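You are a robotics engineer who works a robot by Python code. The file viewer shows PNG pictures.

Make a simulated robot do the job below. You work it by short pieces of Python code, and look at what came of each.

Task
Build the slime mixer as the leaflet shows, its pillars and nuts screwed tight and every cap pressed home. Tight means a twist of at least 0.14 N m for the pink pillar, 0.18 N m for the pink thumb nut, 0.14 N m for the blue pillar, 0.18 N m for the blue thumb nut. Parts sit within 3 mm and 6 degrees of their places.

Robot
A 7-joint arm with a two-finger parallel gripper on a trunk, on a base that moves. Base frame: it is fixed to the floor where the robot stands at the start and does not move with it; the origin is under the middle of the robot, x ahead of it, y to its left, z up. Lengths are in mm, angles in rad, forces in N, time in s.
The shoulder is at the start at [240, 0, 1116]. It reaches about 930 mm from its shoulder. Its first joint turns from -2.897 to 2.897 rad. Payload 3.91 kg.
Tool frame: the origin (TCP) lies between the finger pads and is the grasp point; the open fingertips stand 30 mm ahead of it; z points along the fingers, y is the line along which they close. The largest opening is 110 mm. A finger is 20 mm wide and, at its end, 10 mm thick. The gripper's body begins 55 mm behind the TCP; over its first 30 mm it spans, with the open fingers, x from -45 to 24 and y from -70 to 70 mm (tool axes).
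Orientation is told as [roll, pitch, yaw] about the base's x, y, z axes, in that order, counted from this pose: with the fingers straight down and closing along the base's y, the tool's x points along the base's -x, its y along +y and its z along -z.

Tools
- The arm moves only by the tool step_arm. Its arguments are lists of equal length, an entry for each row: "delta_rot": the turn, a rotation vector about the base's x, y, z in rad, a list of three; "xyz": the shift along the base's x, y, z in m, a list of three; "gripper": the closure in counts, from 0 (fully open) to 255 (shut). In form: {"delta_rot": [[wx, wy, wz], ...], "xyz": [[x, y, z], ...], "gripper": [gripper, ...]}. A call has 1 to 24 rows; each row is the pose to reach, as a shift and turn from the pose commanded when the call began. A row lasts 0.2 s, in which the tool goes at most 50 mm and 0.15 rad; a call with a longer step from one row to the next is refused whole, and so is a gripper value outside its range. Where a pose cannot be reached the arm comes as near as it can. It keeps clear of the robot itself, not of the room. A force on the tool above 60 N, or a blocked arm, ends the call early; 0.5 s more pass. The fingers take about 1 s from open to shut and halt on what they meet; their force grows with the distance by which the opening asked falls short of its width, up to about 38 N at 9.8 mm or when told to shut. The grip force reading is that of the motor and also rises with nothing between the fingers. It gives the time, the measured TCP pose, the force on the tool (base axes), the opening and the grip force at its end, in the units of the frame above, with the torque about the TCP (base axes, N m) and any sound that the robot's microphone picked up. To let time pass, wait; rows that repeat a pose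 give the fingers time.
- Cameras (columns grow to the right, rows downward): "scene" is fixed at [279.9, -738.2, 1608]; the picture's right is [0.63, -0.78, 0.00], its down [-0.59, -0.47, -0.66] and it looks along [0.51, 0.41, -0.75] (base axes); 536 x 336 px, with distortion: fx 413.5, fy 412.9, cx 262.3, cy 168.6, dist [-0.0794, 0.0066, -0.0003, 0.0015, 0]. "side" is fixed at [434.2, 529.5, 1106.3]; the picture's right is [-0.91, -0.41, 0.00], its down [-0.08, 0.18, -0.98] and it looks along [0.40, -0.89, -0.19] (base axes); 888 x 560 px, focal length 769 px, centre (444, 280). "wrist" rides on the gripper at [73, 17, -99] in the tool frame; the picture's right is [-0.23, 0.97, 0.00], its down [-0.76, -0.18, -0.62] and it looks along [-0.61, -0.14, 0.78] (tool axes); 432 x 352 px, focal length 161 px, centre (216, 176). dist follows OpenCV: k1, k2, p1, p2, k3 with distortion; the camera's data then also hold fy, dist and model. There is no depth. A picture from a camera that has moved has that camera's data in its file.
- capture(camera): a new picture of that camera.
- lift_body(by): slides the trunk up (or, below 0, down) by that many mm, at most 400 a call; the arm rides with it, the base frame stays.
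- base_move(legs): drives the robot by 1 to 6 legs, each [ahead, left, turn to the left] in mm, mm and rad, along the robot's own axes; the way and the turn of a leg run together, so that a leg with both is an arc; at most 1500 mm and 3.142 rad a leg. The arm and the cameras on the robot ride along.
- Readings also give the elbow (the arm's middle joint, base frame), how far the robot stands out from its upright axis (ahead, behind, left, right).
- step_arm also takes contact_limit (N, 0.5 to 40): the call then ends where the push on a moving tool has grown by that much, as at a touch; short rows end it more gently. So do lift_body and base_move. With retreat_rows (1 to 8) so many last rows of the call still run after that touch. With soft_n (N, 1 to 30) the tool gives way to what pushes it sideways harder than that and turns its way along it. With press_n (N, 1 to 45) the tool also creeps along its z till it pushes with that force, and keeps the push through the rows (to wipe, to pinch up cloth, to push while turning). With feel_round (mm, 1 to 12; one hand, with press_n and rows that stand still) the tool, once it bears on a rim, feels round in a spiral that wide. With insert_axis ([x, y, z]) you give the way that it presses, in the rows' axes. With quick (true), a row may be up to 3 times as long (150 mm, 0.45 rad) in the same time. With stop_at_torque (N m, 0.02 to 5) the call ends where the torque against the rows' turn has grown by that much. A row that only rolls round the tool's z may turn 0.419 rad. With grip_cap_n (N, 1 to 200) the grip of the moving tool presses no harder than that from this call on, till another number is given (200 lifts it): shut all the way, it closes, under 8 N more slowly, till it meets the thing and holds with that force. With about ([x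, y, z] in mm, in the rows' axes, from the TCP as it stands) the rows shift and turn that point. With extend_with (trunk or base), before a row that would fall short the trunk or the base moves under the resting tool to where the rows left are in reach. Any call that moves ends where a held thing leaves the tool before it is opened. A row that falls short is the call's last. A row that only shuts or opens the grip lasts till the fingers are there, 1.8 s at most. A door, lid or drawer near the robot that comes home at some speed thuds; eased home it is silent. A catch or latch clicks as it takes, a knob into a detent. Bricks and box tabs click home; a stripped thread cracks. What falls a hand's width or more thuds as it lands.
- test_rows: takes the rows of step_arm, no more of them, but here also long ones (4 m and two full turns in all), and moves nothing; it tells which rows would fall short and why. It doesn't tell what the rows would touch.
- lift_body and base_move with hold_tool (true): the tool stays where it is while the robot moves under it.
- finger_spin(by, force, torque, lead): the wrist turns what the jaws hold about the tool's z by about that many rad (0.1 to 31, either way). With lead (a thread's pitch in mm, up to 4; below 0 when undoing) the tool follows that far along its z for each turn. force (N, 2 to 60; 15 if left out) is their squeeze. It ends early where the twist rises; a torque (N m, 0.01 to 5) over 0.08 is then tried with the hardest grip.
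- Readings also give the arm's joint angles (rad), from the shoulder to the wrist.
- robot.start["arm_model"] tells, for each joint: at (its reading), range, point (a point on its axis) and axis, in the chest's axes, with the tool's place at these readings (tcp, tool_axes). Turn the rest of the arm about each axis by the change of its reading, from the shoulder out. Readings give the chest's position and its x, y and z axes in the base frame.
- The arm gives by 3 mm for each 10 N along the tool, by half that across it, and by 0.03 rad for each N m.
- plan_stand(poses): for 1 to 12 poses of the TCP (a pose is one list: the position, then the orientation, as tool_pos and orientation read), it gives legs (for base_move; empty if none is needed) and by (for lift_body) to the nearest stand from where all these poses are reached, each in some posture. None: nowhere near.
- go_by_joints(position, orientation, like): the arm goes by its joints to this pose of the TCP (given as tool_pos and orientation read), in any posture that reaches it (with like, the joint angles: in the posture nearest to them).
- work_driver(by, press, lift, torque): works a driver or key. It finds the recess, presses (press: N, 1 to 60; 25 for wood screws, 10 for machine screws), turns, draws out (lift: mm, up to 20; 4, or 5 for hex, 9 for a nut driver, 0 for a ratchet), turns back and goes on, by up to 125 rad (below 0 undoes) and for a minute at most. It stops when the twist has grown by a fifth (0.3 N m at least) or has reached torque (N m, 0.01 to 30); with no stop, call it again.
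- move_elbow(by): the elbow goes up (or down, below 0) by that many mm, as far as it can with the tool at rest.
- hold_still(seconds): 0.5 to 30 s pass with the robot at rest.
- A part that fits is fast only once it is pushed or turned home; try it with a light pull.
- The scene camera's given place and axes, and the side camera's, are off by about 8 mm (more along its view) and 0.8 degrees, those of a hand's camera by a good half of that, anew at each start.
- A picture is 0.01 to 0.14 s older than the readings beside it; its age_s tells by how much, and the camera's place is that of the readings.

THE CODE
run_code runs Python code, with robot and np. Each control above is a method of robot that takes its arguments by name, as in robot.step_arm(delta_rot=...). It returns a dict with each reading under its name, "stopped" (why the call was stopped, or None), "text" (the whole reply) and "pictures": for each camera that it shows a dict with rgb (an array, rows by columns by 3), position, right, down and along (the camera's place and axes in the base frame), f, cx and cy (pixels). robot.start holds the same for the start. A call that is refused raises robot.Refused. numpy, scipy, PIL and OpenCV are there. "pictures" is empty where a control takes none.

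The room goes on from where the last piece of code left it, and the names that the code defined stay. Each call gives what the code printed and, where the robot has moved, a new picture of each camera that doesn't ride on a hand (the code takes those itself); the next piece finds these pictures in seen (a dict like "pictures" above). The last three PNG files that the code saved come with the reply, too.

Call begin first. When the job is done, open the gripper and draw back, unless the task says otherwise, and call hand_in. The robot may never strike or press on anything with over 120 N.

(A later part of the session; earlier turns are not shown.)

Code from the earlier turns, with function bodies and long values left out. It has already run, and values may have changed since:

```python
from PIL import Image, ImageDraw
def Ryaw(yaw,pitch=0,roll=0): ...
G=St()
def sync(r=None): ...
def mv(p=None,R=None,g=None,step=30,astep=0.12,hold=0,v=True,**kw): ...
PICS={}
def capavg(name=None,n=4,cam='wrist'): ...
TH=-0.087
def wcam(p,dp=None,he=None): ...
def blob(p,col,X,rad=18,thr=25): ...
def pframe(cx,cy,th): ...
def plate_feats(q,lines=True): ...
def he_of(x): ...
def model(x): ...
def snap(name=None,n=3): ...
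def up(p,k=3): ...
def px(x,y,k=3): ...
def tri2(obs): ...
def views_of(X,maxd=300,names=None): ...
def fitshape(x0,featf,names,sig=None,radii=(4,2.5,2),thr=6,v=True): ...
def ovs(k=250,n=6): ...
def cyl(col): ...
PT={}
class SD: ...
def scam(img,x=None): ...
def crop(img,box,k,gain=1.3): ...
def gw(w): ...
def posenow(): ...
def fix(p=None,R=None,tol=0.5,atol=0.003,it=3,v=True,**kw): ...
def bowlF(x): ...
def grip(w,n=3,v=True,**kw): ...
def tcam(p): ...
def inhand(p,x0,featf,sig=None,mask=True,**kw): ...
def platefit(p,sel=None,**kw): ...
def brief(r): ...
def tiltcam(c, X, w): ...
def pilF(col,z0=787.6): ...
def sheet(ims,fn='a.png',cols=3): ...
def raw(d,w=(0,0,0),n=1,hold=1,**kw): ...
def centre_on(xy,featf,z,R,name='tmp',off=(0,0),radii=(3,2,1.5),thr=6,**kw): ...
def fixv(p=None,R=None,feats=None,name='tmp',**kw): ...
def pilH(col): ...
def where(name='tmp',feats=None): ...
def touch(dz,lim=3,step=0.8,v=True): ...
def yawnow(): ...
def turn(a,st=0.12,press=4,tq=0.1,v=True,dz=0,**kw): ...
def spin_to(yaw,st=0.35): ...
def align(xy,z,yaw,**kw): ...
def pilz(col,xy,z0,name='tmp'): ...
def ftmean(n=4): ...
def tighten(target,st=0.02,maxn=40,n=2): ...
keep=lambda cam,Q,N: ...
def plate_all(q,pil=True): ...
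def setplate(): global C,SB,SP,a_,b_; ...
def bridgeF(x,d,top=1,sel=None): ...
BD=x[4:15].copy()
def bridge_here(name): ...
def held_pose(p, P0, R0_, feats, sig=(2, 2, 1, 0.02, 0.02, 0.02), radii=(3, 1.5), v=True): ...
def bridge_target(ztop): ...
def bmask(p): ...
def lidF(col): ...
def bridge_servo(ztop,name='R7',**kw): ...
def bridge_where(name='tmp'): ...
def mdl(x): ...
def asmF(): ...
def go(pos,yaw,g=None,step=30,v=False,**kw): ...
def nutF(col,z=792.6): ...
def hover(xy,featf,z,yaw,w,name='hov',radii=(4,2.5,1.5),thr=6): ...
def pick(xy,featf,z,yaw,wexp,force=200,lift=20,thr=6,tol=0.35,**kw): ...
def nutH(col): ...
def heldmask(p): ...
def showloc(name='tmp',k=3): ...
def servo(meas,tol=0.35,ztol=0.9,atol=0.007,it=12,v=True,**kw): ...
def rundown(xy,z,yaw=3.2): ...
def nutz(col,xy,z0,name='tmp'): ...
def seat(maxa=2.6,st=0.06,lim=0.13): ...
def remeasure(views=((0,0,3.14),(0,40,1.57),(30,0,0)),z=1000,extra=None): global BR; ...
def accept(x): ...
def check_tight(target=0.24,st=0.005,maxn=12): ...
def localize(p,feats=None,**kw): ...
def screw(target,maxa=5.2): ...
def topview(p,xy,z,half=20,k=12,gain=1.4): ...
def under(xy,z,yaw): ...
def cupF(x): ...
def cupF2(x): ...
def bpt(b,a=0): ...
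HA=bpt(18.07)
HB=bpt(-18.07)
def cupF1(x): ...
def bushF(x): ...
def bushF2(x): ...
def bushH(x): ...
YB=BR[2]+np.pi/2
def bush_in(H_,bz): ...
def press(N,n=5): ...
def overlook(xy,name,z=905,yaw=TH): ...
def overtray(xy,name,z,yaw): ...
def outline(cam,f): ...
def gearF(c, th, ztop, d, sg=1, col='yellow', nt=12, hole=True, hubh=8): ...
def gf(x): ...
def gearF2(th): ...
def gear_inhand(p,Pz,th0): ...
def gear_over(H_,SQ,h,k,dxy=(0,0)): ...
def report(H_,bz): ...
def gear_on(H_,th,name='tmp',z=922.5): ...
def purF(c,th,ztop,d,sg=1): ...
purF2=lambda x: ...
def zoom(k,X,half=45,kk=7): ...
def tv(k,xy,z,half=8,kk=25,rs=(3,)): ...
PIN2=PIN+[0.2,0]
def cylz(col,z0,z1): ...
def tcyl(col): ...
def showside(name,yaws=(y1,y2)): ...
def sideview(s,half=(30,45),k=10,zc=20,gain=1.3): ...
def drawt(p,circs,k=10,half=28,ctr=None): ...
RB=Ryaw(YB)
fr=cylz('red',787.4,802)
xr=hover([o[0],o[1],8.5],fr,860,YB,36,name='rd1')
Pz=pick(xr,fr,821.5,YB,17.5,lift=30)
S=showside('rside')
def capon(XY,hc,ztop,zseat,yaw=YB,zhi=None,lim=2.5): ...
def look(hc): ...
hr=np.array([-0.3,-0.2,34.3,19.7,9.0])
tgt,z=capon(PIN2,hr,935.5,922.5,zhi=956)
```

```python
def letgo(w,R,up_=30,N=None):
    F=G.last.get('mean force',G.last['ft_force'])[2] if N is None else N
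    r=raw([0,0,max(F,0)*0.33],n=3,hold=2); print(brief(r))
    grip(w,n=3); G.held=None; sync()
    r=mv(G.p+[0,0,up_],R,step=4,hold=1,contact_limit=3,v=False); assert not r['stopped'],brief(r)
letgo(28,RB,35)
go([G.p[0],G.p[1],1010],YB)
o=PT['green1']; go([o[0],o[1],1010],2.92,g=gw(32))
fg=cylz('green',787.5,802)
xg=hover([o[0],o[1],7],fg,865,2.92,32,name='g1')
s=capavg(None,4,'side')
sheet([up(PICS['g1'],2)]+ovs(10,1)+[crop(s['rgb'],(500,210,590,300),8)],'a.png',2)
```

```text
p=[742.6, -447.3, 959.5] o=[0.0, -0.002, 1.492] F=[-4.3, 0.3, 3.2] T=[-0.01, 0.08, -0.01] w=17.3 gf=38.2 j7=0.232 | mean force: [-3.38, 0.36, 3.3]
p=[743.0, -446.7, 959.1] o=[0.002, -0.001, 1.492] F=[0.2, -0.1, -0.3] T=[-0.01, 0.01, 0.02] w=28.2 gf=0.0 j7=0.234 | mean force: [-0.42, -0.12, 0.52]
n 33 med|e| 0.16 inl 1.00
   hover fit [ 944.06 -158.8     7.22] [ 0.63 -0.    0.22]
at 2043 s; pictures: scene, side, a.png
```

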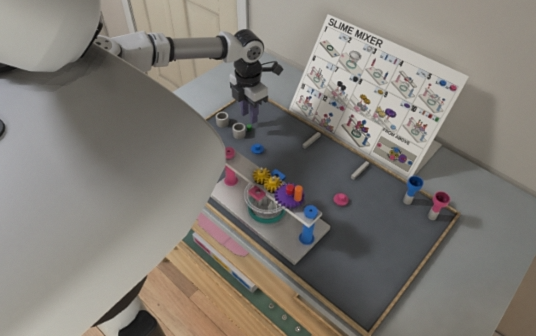

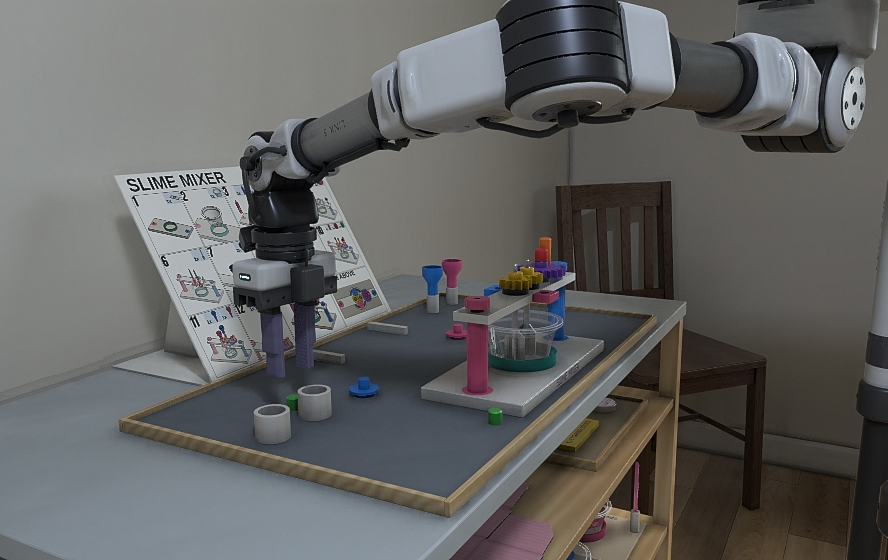

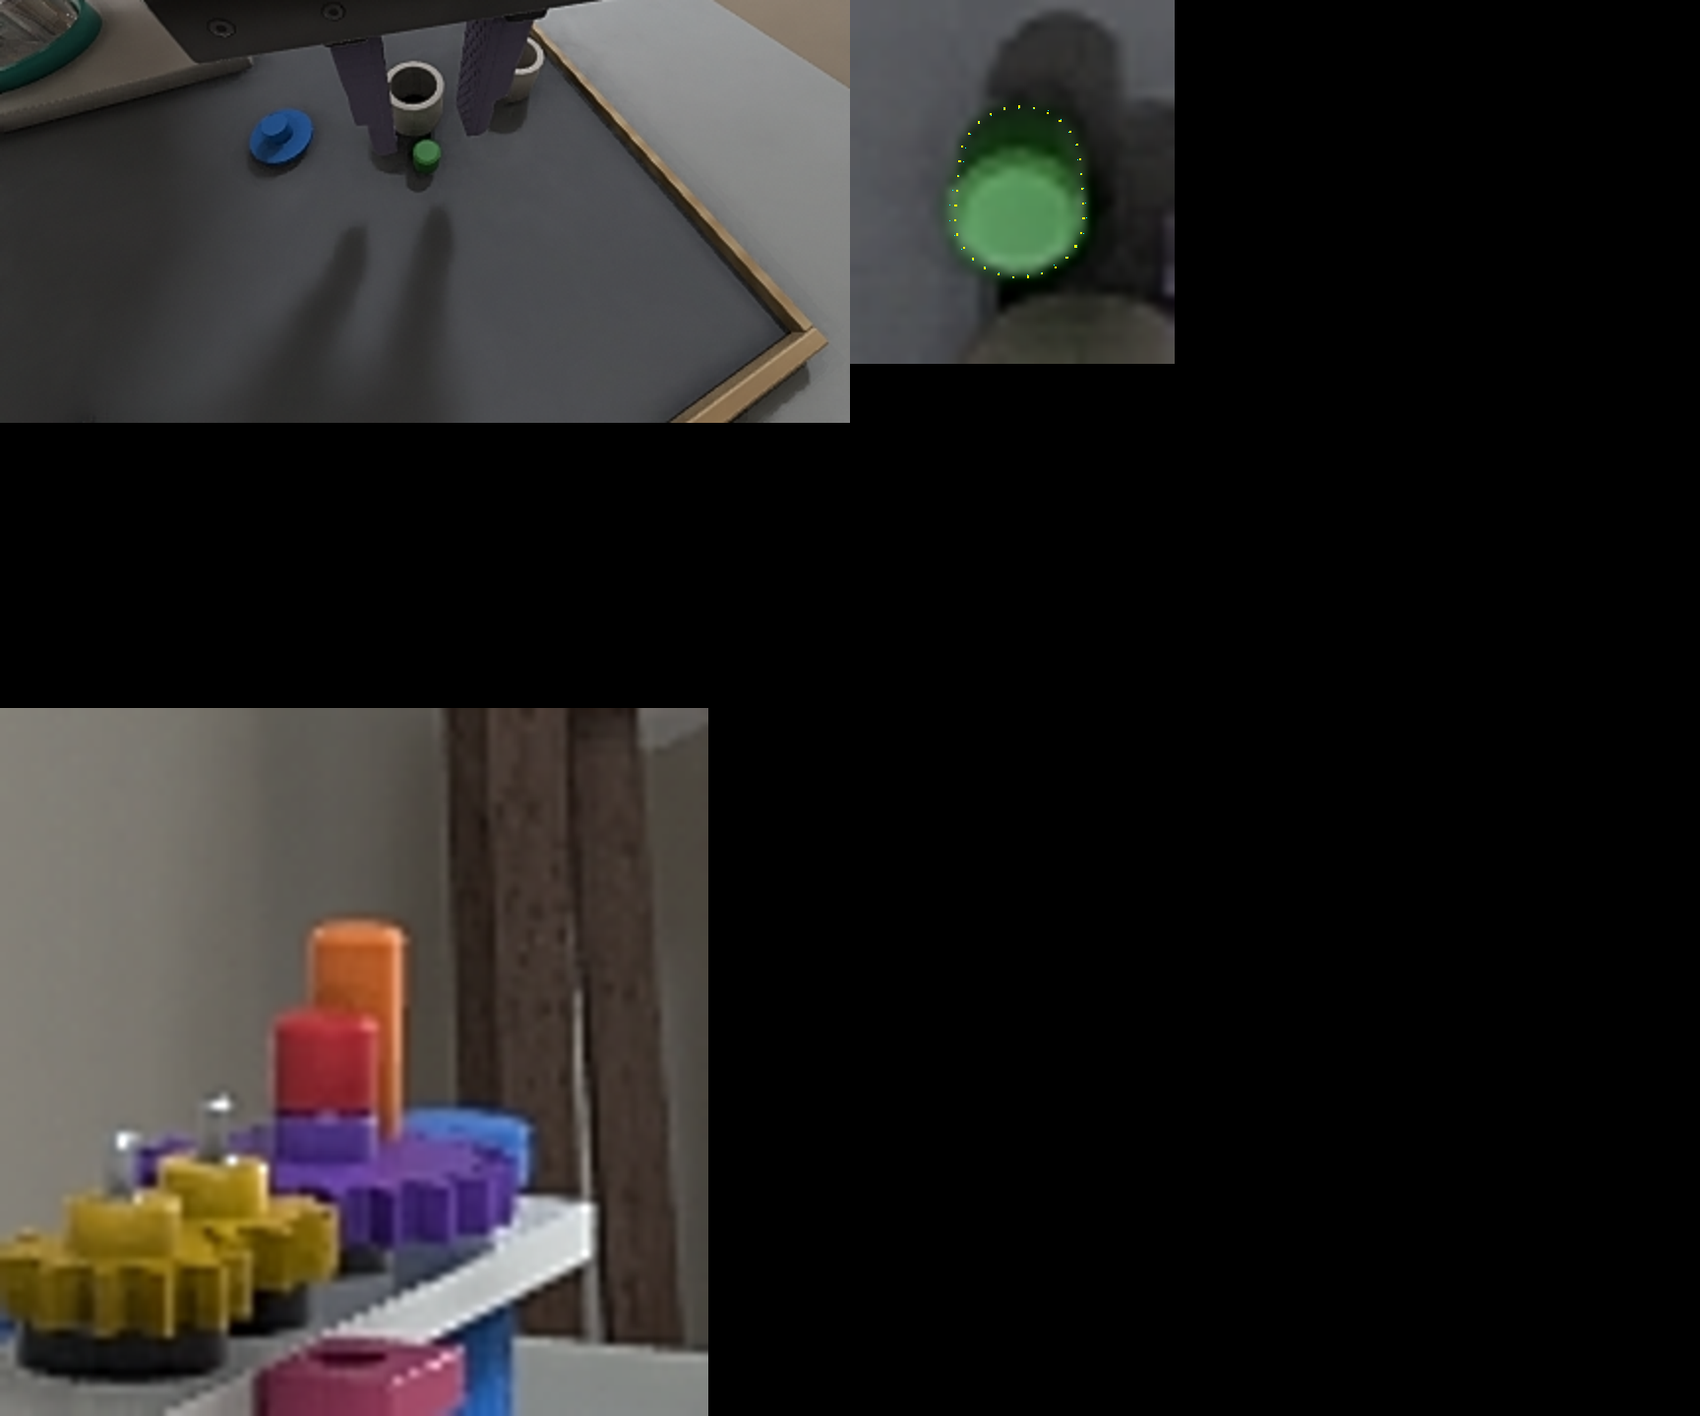

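```python
grip(28,n=2,v=False)
Pz=pick(xg,fg,821.5,2.92,14.5,lift=45); print(Pz,G.last['elbow'])
mv([G.p[0],G.p[1],1010],step=25,v=False)
snap('gh',4)
hg=np.array([0,0,Pz-787.5,Pz-802,7.5]); G.held=[(0,0,hg[2],8),(0,0,hg[3],8)]
overlook(HB,'tipB',z=945,yaw=TH); overlook(HA,'tipA',z=945,yaw=TH)
sheet([drawt(PICS['gh'],[(0,0,hg[2],7.5),(0,0,hg[3],6.5)]),tv('tipB',HB,932,10,28,rs=(2.8,8.5)),tv('tipA',HA,932,10,28,rs=(2.8,8.5)),tv('tipA',HB,932,10,28,rs=(2.8,)),tv('tipB',HA,932,10,28,rs=(2.8,))],'a.png',3)
print(wcam(PICS['tipB']).o,wcam(PICS['tipA']).o)
```

```text
servo 7 e [0.12 0.35 0.32] w [-4.1   4.15  7.04]
   part at [ 943.98 -158.8     7.28] edges 33
p=[943.9, -159.4, 820.3] o=[-0.006, 0.004, 2.915] F=[0.1, 0.4, 0.3] T=[-0.04, -0.03, 0.0] w=13.7 gf=37.4 j7=-0.169 | mean force: [-0.05, -0.11, -0.01]
821.179322179181 [606.0, -59.4, 1160.7]
[ 745.92 -397.17 1047.68] [ 747.99 -361.73 1049.14]
at 2065 s; pictures: scene, side, a.png
```

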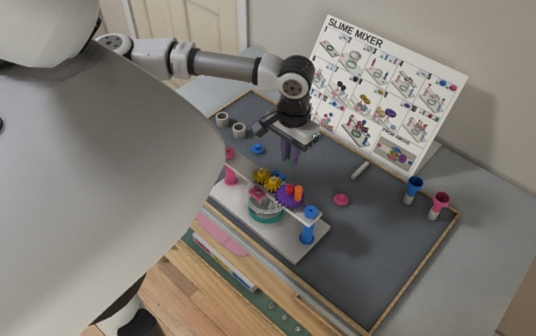

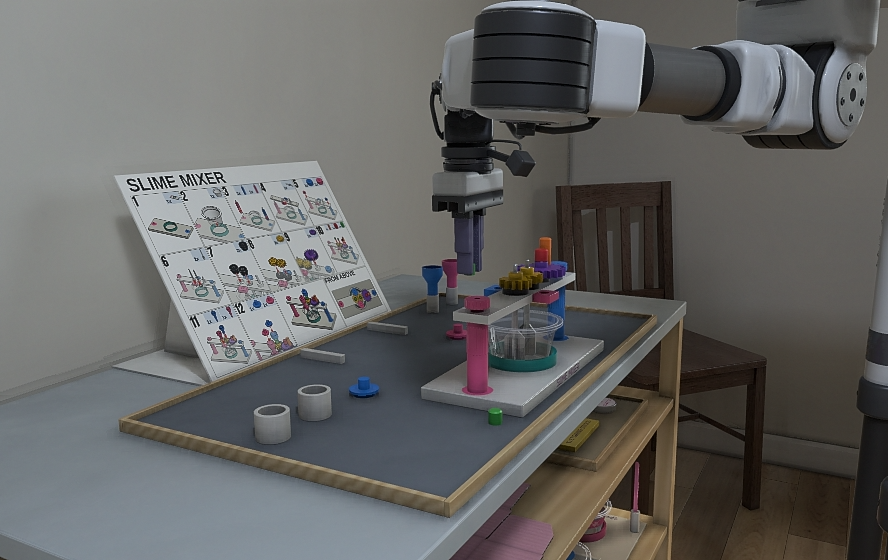

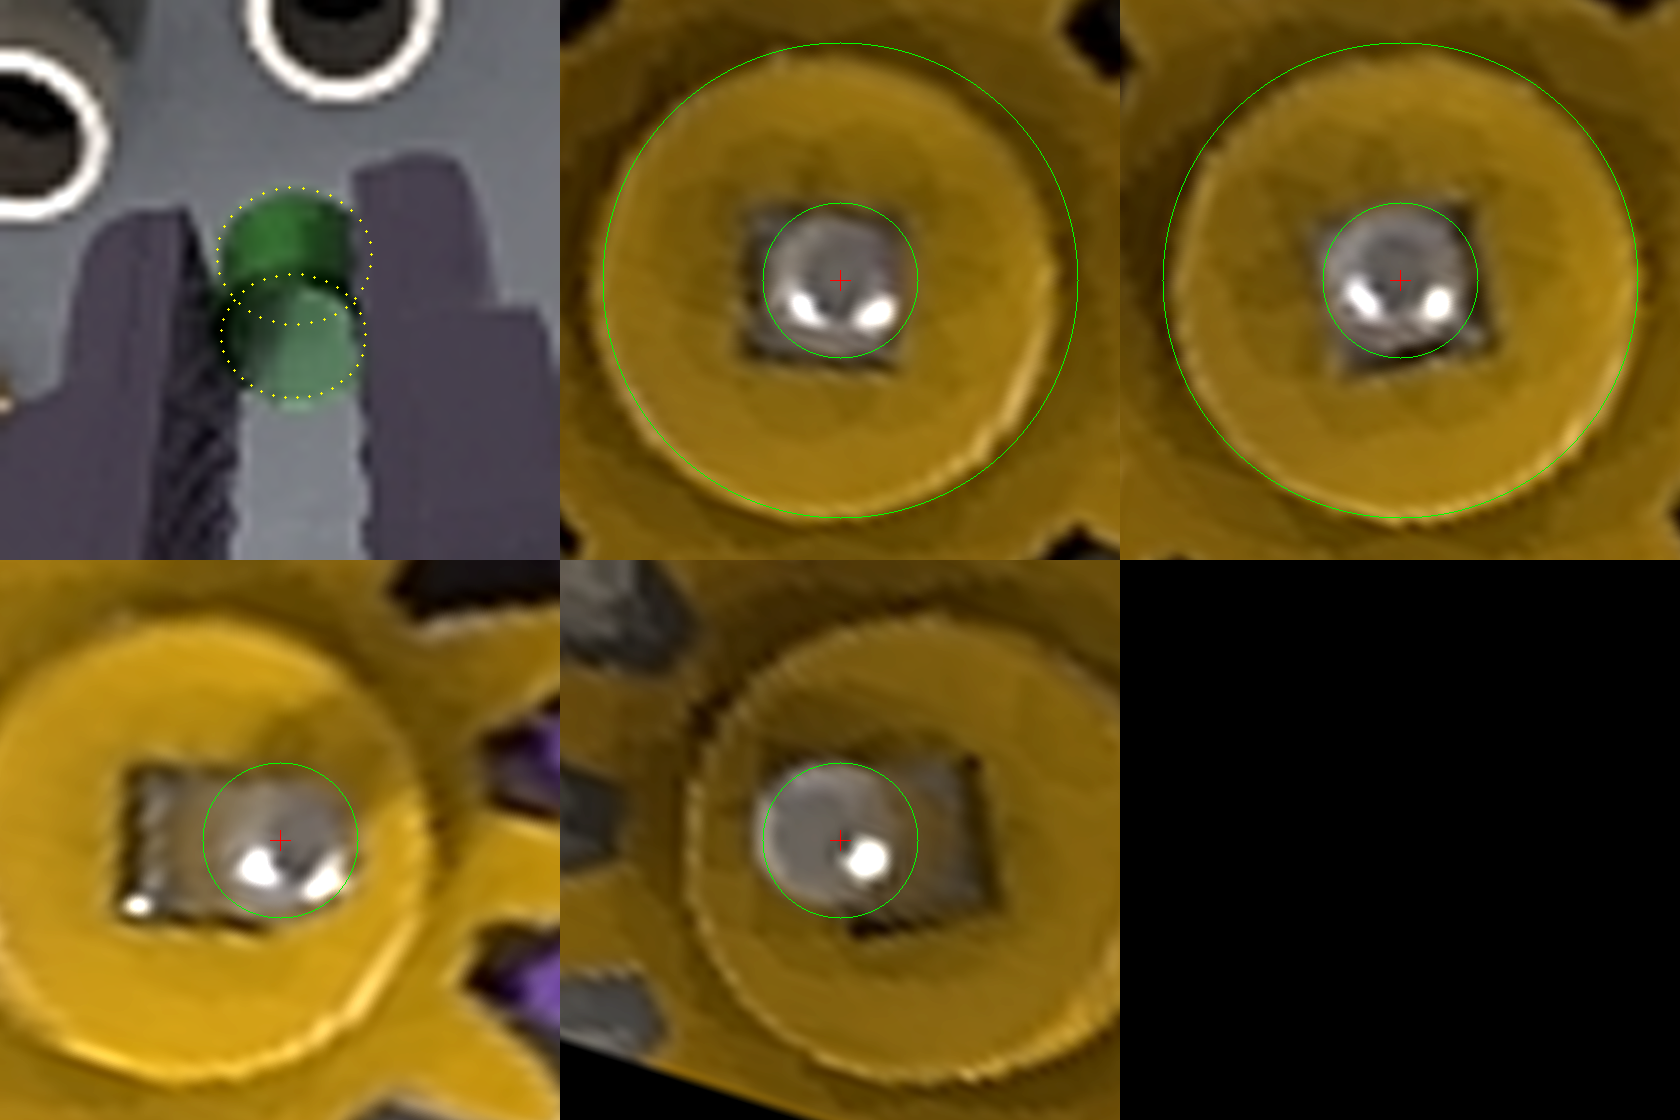

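```python
TB=HB+[0,0.2]; TA=HA+[0.15,0.1]
hg=np.array([-0.45,-0.1,33.4,19,7.5])
tgt,z=capon(TB,hg,933.8,922.5); look(hg)
```

```text
servo 2 e [-0.28  0.11 -0.35] w [-1.6   6.    8.23]
   off [ 0.27 -0.13] bottom z 936.1472061658756
p=[745.5, -399.4, 957.3] o=[-0.007, -0.001, 1.477] F=[0.2, -0.1, 0.7] T=[-0.05, 0.04, 0.0] w=13.7 gf=37.6 j7=0.4 | heard: snap | stopped in row 24: the force on the tool changed by as much as was asked
   off [0.27 0.25] bottom z 923.8656583129865
at 2079 s; pictures: scene, side, a.png
```

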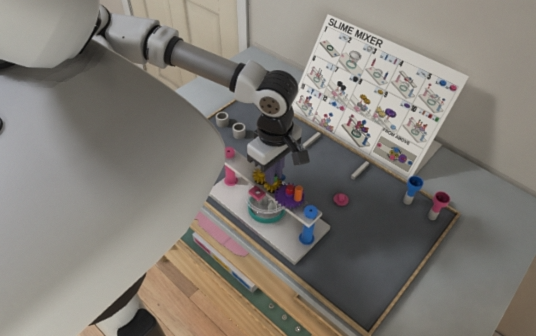

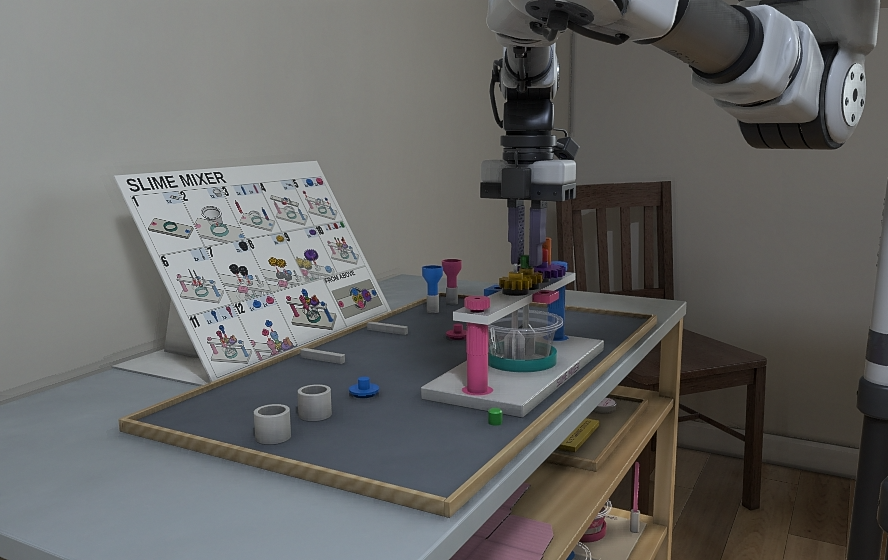

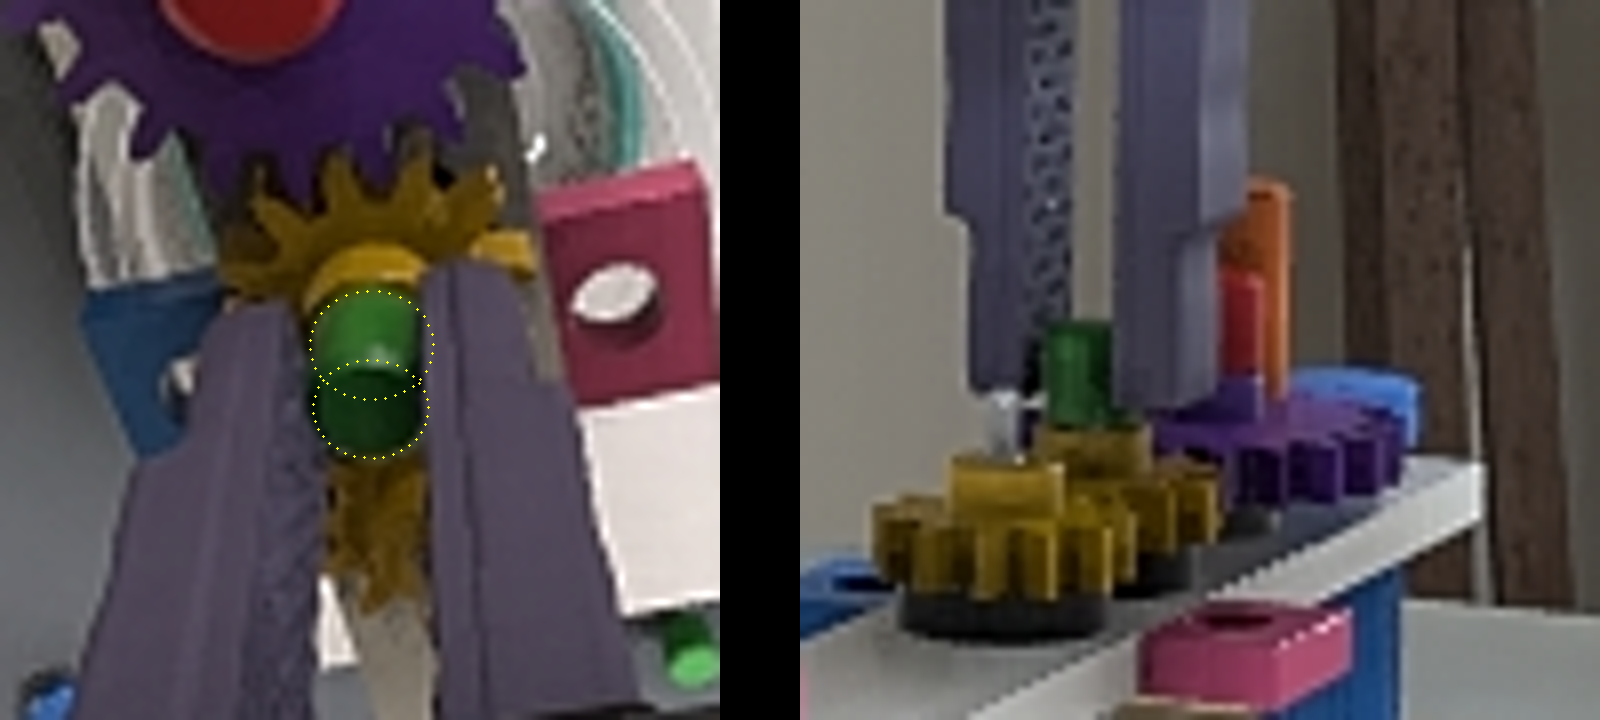

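```python
r=press(11,5); z=report(tgt,hg[2])
letgo(26,RB,30)
go([G.p[0],G.p[1],1010],YB)
o=PT['green2']; go([o[0],o[1],1010],1.75,g=gw(30))
xg=hover([o[0],o[1],7.2],fg,900,1.75,30,name='g2')
print(BD)
s=capavg(None,4,'side')
sheet([up(PICS['g2'],2)]+ovs(10,1)+[crop(s['rgb'],(420,200,600,440),3.5)],'a.png',2)
```

```text
p=[745.9, -399.1, 957.0] o=[-0.007, -0.001, 1.479] F=[-0.2, 0.1, 10.3] T=[0.0, 0.0, -0.02] w=13.7 gf=37.7 j7=0.396 | mean force: [0.0, -0.25, 8.89]
   off [ 0.27 -0.18] bottom z 923.7813844455462
p=[745.9, -399.1, 957.5] o=[-0.007, 0.0, 1.478] F=[-0.6, -0.8, 2.7] T=[0.01, 0.04, 0.02] w=13.7 gf=37.8 j7=0.396 | mean force: [0.34, 0.06, 3.57]
p=[745.9, -399.2, 956.5] o=[-0.006, -0.002, 1.487] F=[-0.5, 1.0, 0.9] T=[-0.04, 0.0, -0.04] w=25.7 gf=0.0 j7=0.387 | mean force: [0.1, 0.01, 0.88]
n 22 med|e| 0.12 inl 0.95
   hover fit [ 715.55 -207.55    6.88] [-0.81  0.14 -0.32]
[125.95   3.72  18.07  14.19  22.29 141.11   9.02  31.32   6.23  45.28  16.13]
at 2088 s; pictures: scene, side, a.png
```

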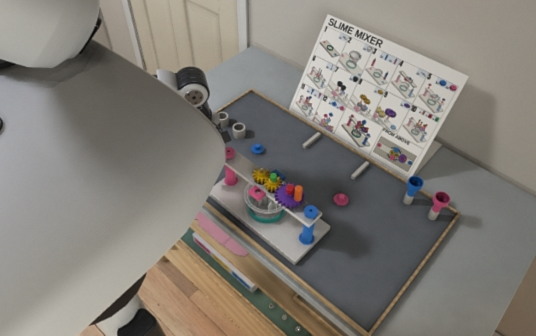

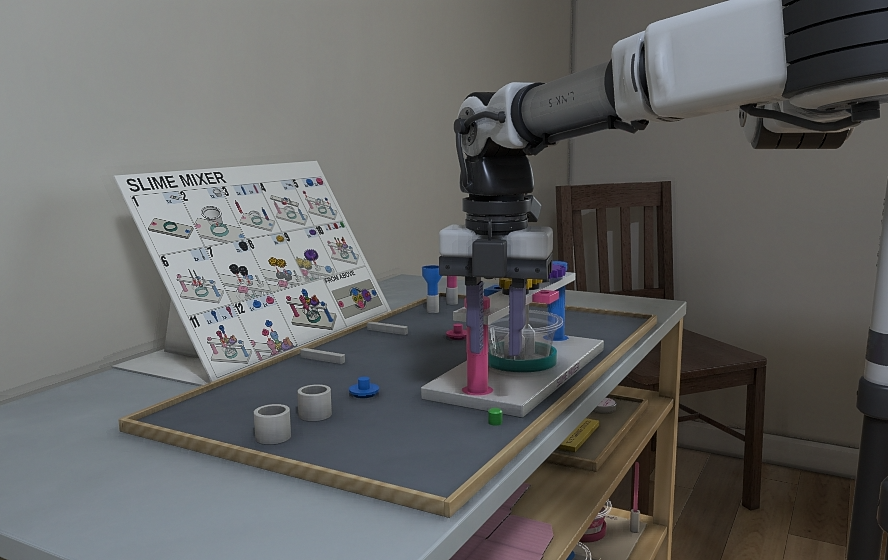

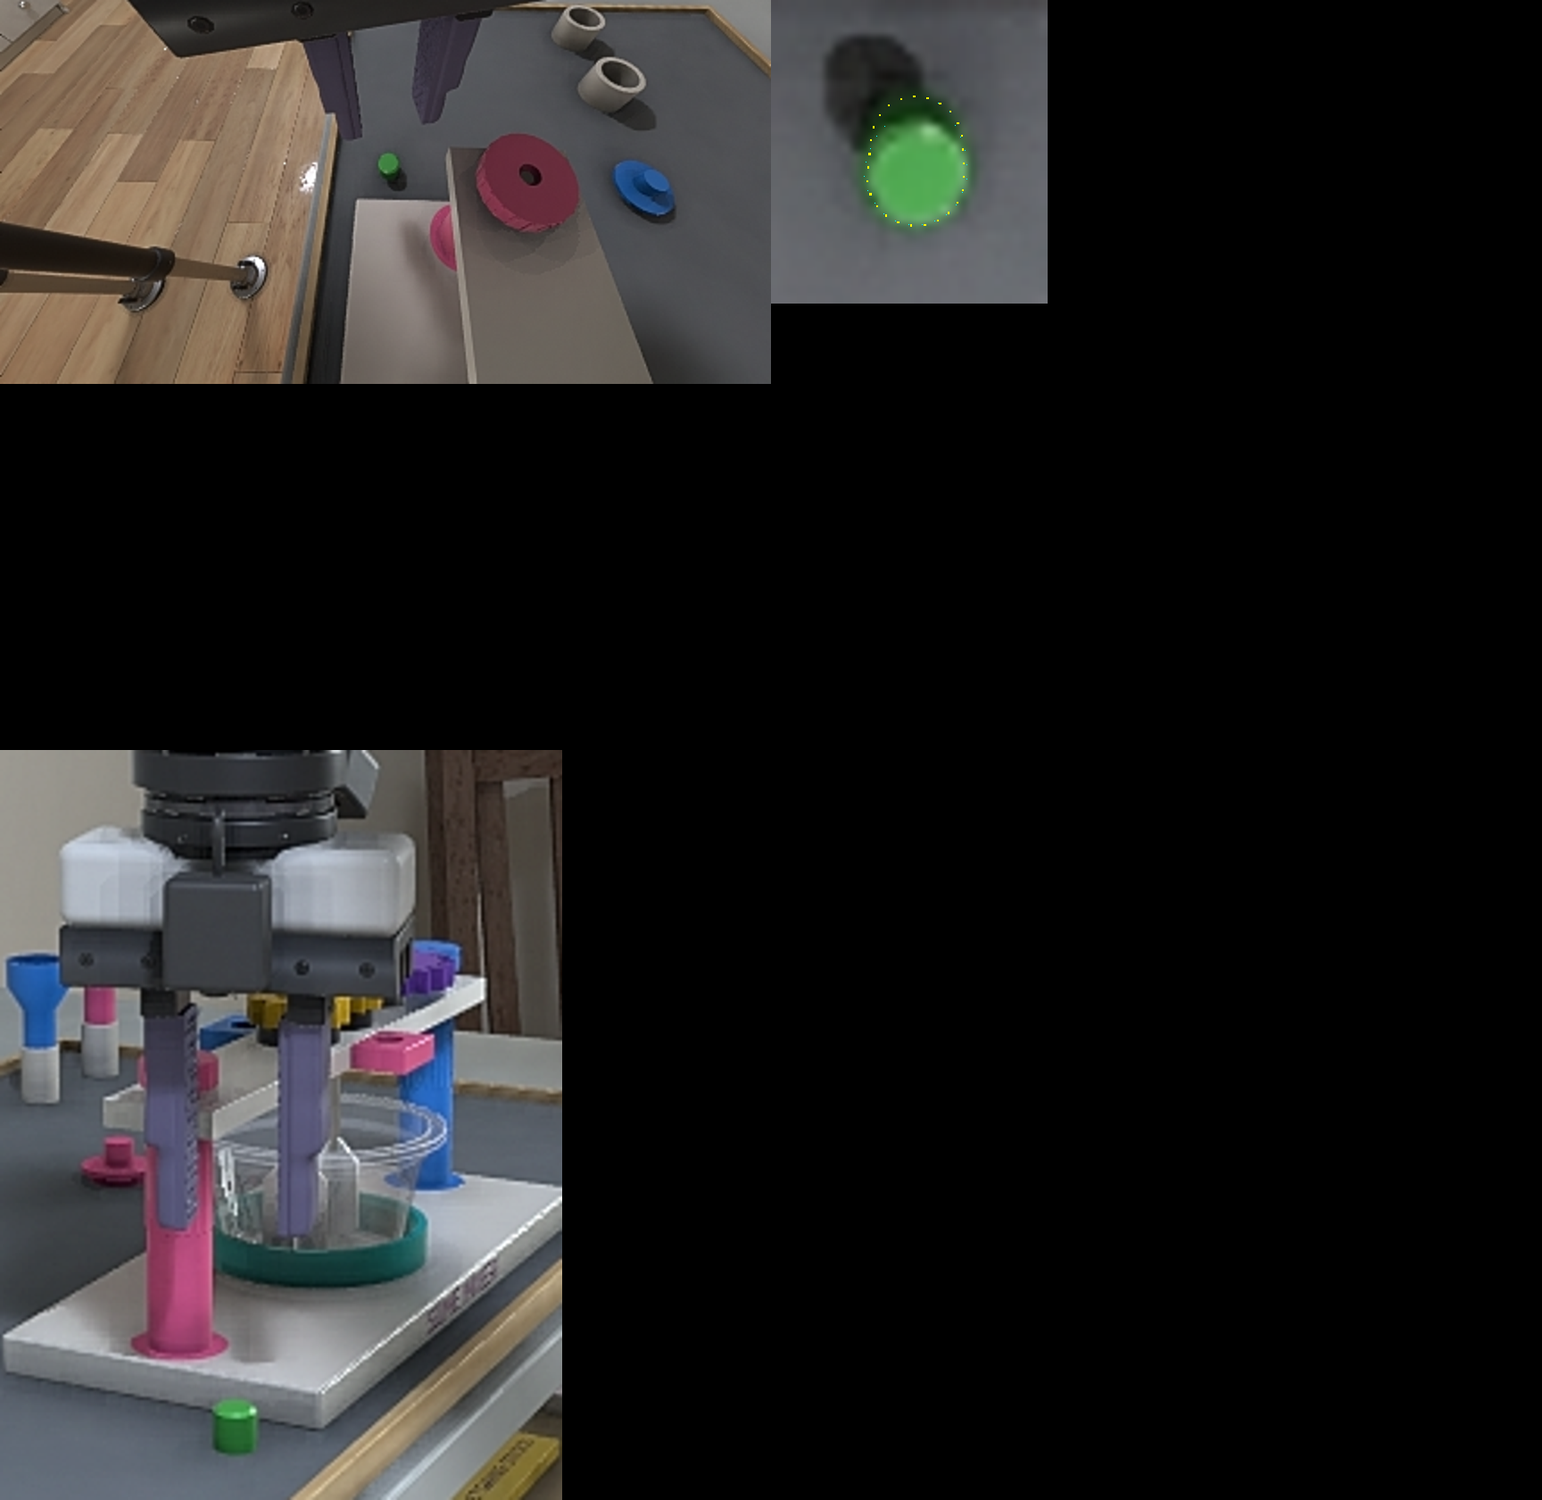

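```python
Rg=Ryaw(1.8)
r=mv([xg[0],xg[1],850],Rg,step=5,hold=1,contact_limit=3); assert not r['stopped']
p=snap('g2',2); xg=fitshape(xg,fg,['g2'],radii=(3,2,1.5)); print(xg)
r=mv([xg[0],xg[1],830],Rg,step=2,hold=1,contact_limit=2.5); assert not r['stopped']
s=capavg(None,2,'side')
Pz=pick(xg,fg,821.5,1.8,14.5,lift=10); print(Pz,G.last['elbow'])
r=mv(G.p+[-3,8,12],step=4,hold=0,contact_limit=4,v=False); assert not r['stopped']
mv([G.p[0],G.p[1],900],step=10,v=False,contact_limit=5)
mv([G.p[0],G.p[1],1010],step=20,v=False,hold=1)
snap('gh',4)
hg=np.array([0,0,Pz-787.5,Pz-802,7.5])
sheet([drawt(PICS['gh'],[(0,0,hg[2],7.5),(0,0,hg[3],6.5)]),crop(s['rgb'],(420,200,600,440),3.5)],'a.png',2)
```

```text
p=[714.6, -206.8, 849.2] o=[0.0, 0.002, 1.798] F=[0.2, 0.0, -0.4] T=[-0.02, 0.01, 0.0] w=30.0 gf=0.0 j7=0.682  err [-0.95  0.75 -0.8 ]
n 32 med|e| 0.10 inl 0.94
[ 715.9  -208.15    7.09]
p=[716.9, -207.7, 829.1] o=[0.0, 0.002, 1.798] F=[0.6, 0.8, 0.6] T=[0.0, 0.02, 0.02] w=30.0 gf=0.1 j7=0.677  err [ 1.    0.45 -0.9 ]
   servo 4 e [0.05 0.35 0.44] w [ 0.97 -0.92  2.25]
   part at [ 715.42 -208.24    6.93] edges 35
p=[714.7, -208.7, 821.2] o=[0.0, 0.002, 1.798] F=[-0.6, 0.1, 0.7] T=[0.03, 0.0, 0.04] w=13.6 gf=37.9 j7=0.67 | mean force: [-0.13, 0.14, 0.08]
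821.0633366772562 [420.2, -18.3, 1125.3]
at 2107 s; pictures: scene, side, a.png
```

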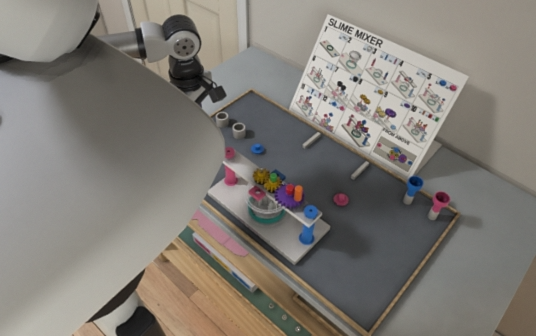

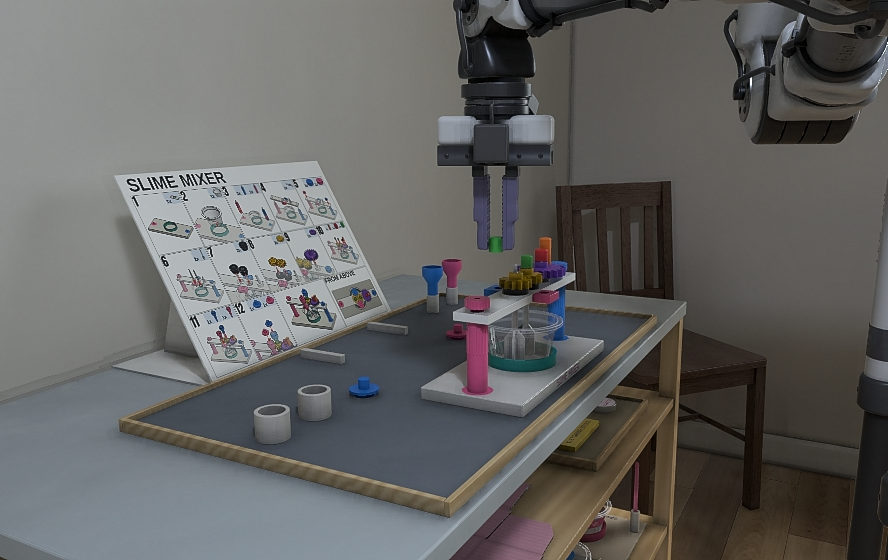

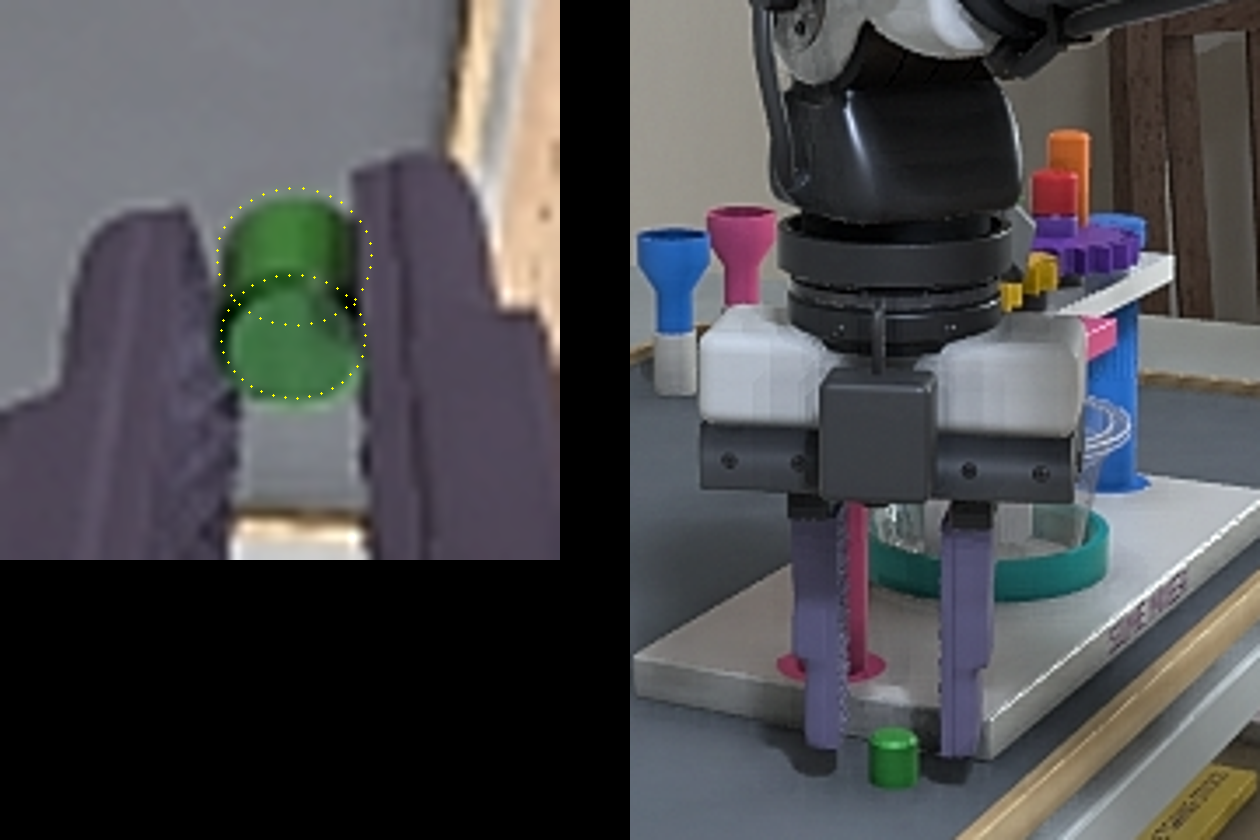

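```python
hg=np.array([-0.55,-0.1,33.3,19,7.5])
tgt,z=capon(TA,hg,933.8,922.5); look(hg)
```

```text
servo 7 e [-0.23  0.36 -0.4 ] w [4.67 1.43 1.84]
   off [ 0.23 -0.37] bottom z 936.1933182340707
p=[748.9, -363.3, 958.4] o=[-0.001, 0.004, 1.487] F=[-0.5, 0.0, 1.4] T=[0.04, -0.01, 0.01] w=13.6 gf=38.0 j7=0.506 | heard: snap | stopped in row 24: the force on the tool changed by as much as was asked
   off [ 0.14 -0.43] bottom z 924.6469713734266
at 2122 s; pictures: scene, side, a.png
```

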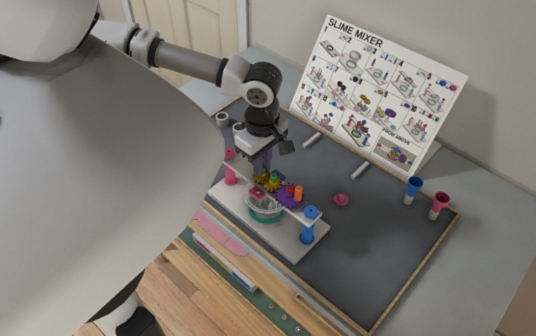

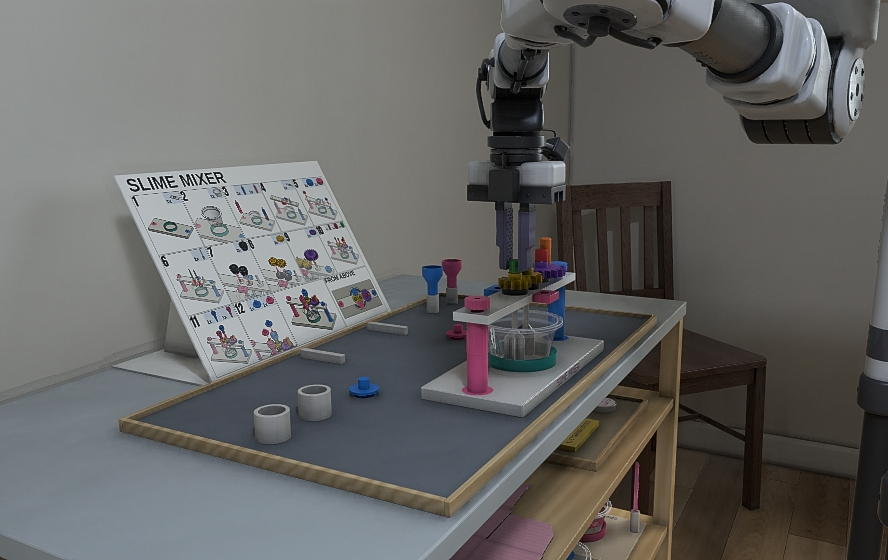

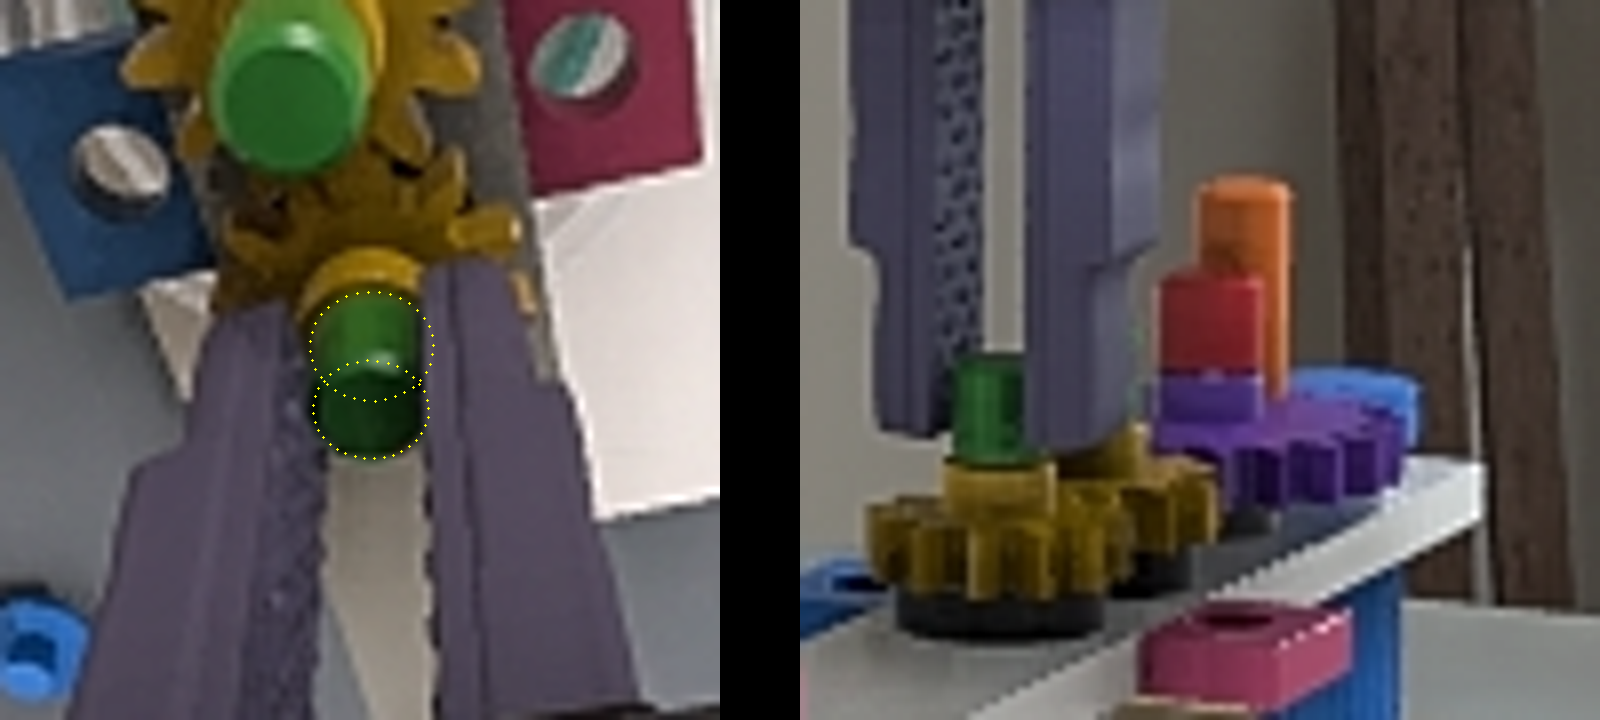

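```python
r=press(11,5); z=report(tgt,hg[2])
letgo(26,RB,30)
go([G.p[0],G.p[1],1020],YB)
BF=np.array([995.5,-637.6]); PF=np.array([989,-708.])
go([930,-670,1020],TH,g=gw(60))
s=capavg(None,4,'side')
go([940,-670,940],TH,step=20); p1=snap('fu1',4)
print(brief(G.last),G.last['elbow'])
sheet([up(p1,2),crop(s['rgb'],(490,215,590,305),8),crop(s['rgb'],(410,250,475,325),9)],'a.png',2)
```

```text
p=[748.8, -363.3, 957.9] o=[-0.005, 0.004, 1.484] F=[0.3, 0.4, 10.7] T=[0.04, -0.01, -0.02] w=13.6 gf=38.2 j7=0.506 | mean force: [0.0, 0.37, 8.76]
   off [ 0.02 -0.44] bottom z 924.0587121139644
p=[749.1, -362.2, 958.5] o=[-0.001, 0.006, 1.486] F=[-0.6, 0.0, 3.1] T=[-0.05, 0.0, 0.0] w=13.6 gf=38.1 j7=0.513 | mean force: [0.0, -0.49, 3.23]
p=[748.7, -362.4, 955.7] o=[0.006, 0.0, 1.486] F=[-0.1, 0.5, 0.0] T=[0.01, -0.03, -0.05] w=26.0 gf=0.1 j7=0.508 | mean force: [-0.01, -0.24, 1.3]
p=[941.0, -670.1, 940.3] o=[-0.006, 0.008, -0.09] F=[0.1, -0.6, 0.6] T=[0.02, -0.03, -0.03] w=59.8 gf=0.1 j7=1.969 [800.4, -338.1, 1163.9]
at 2133 s; pictures: scene, side, a.png
```

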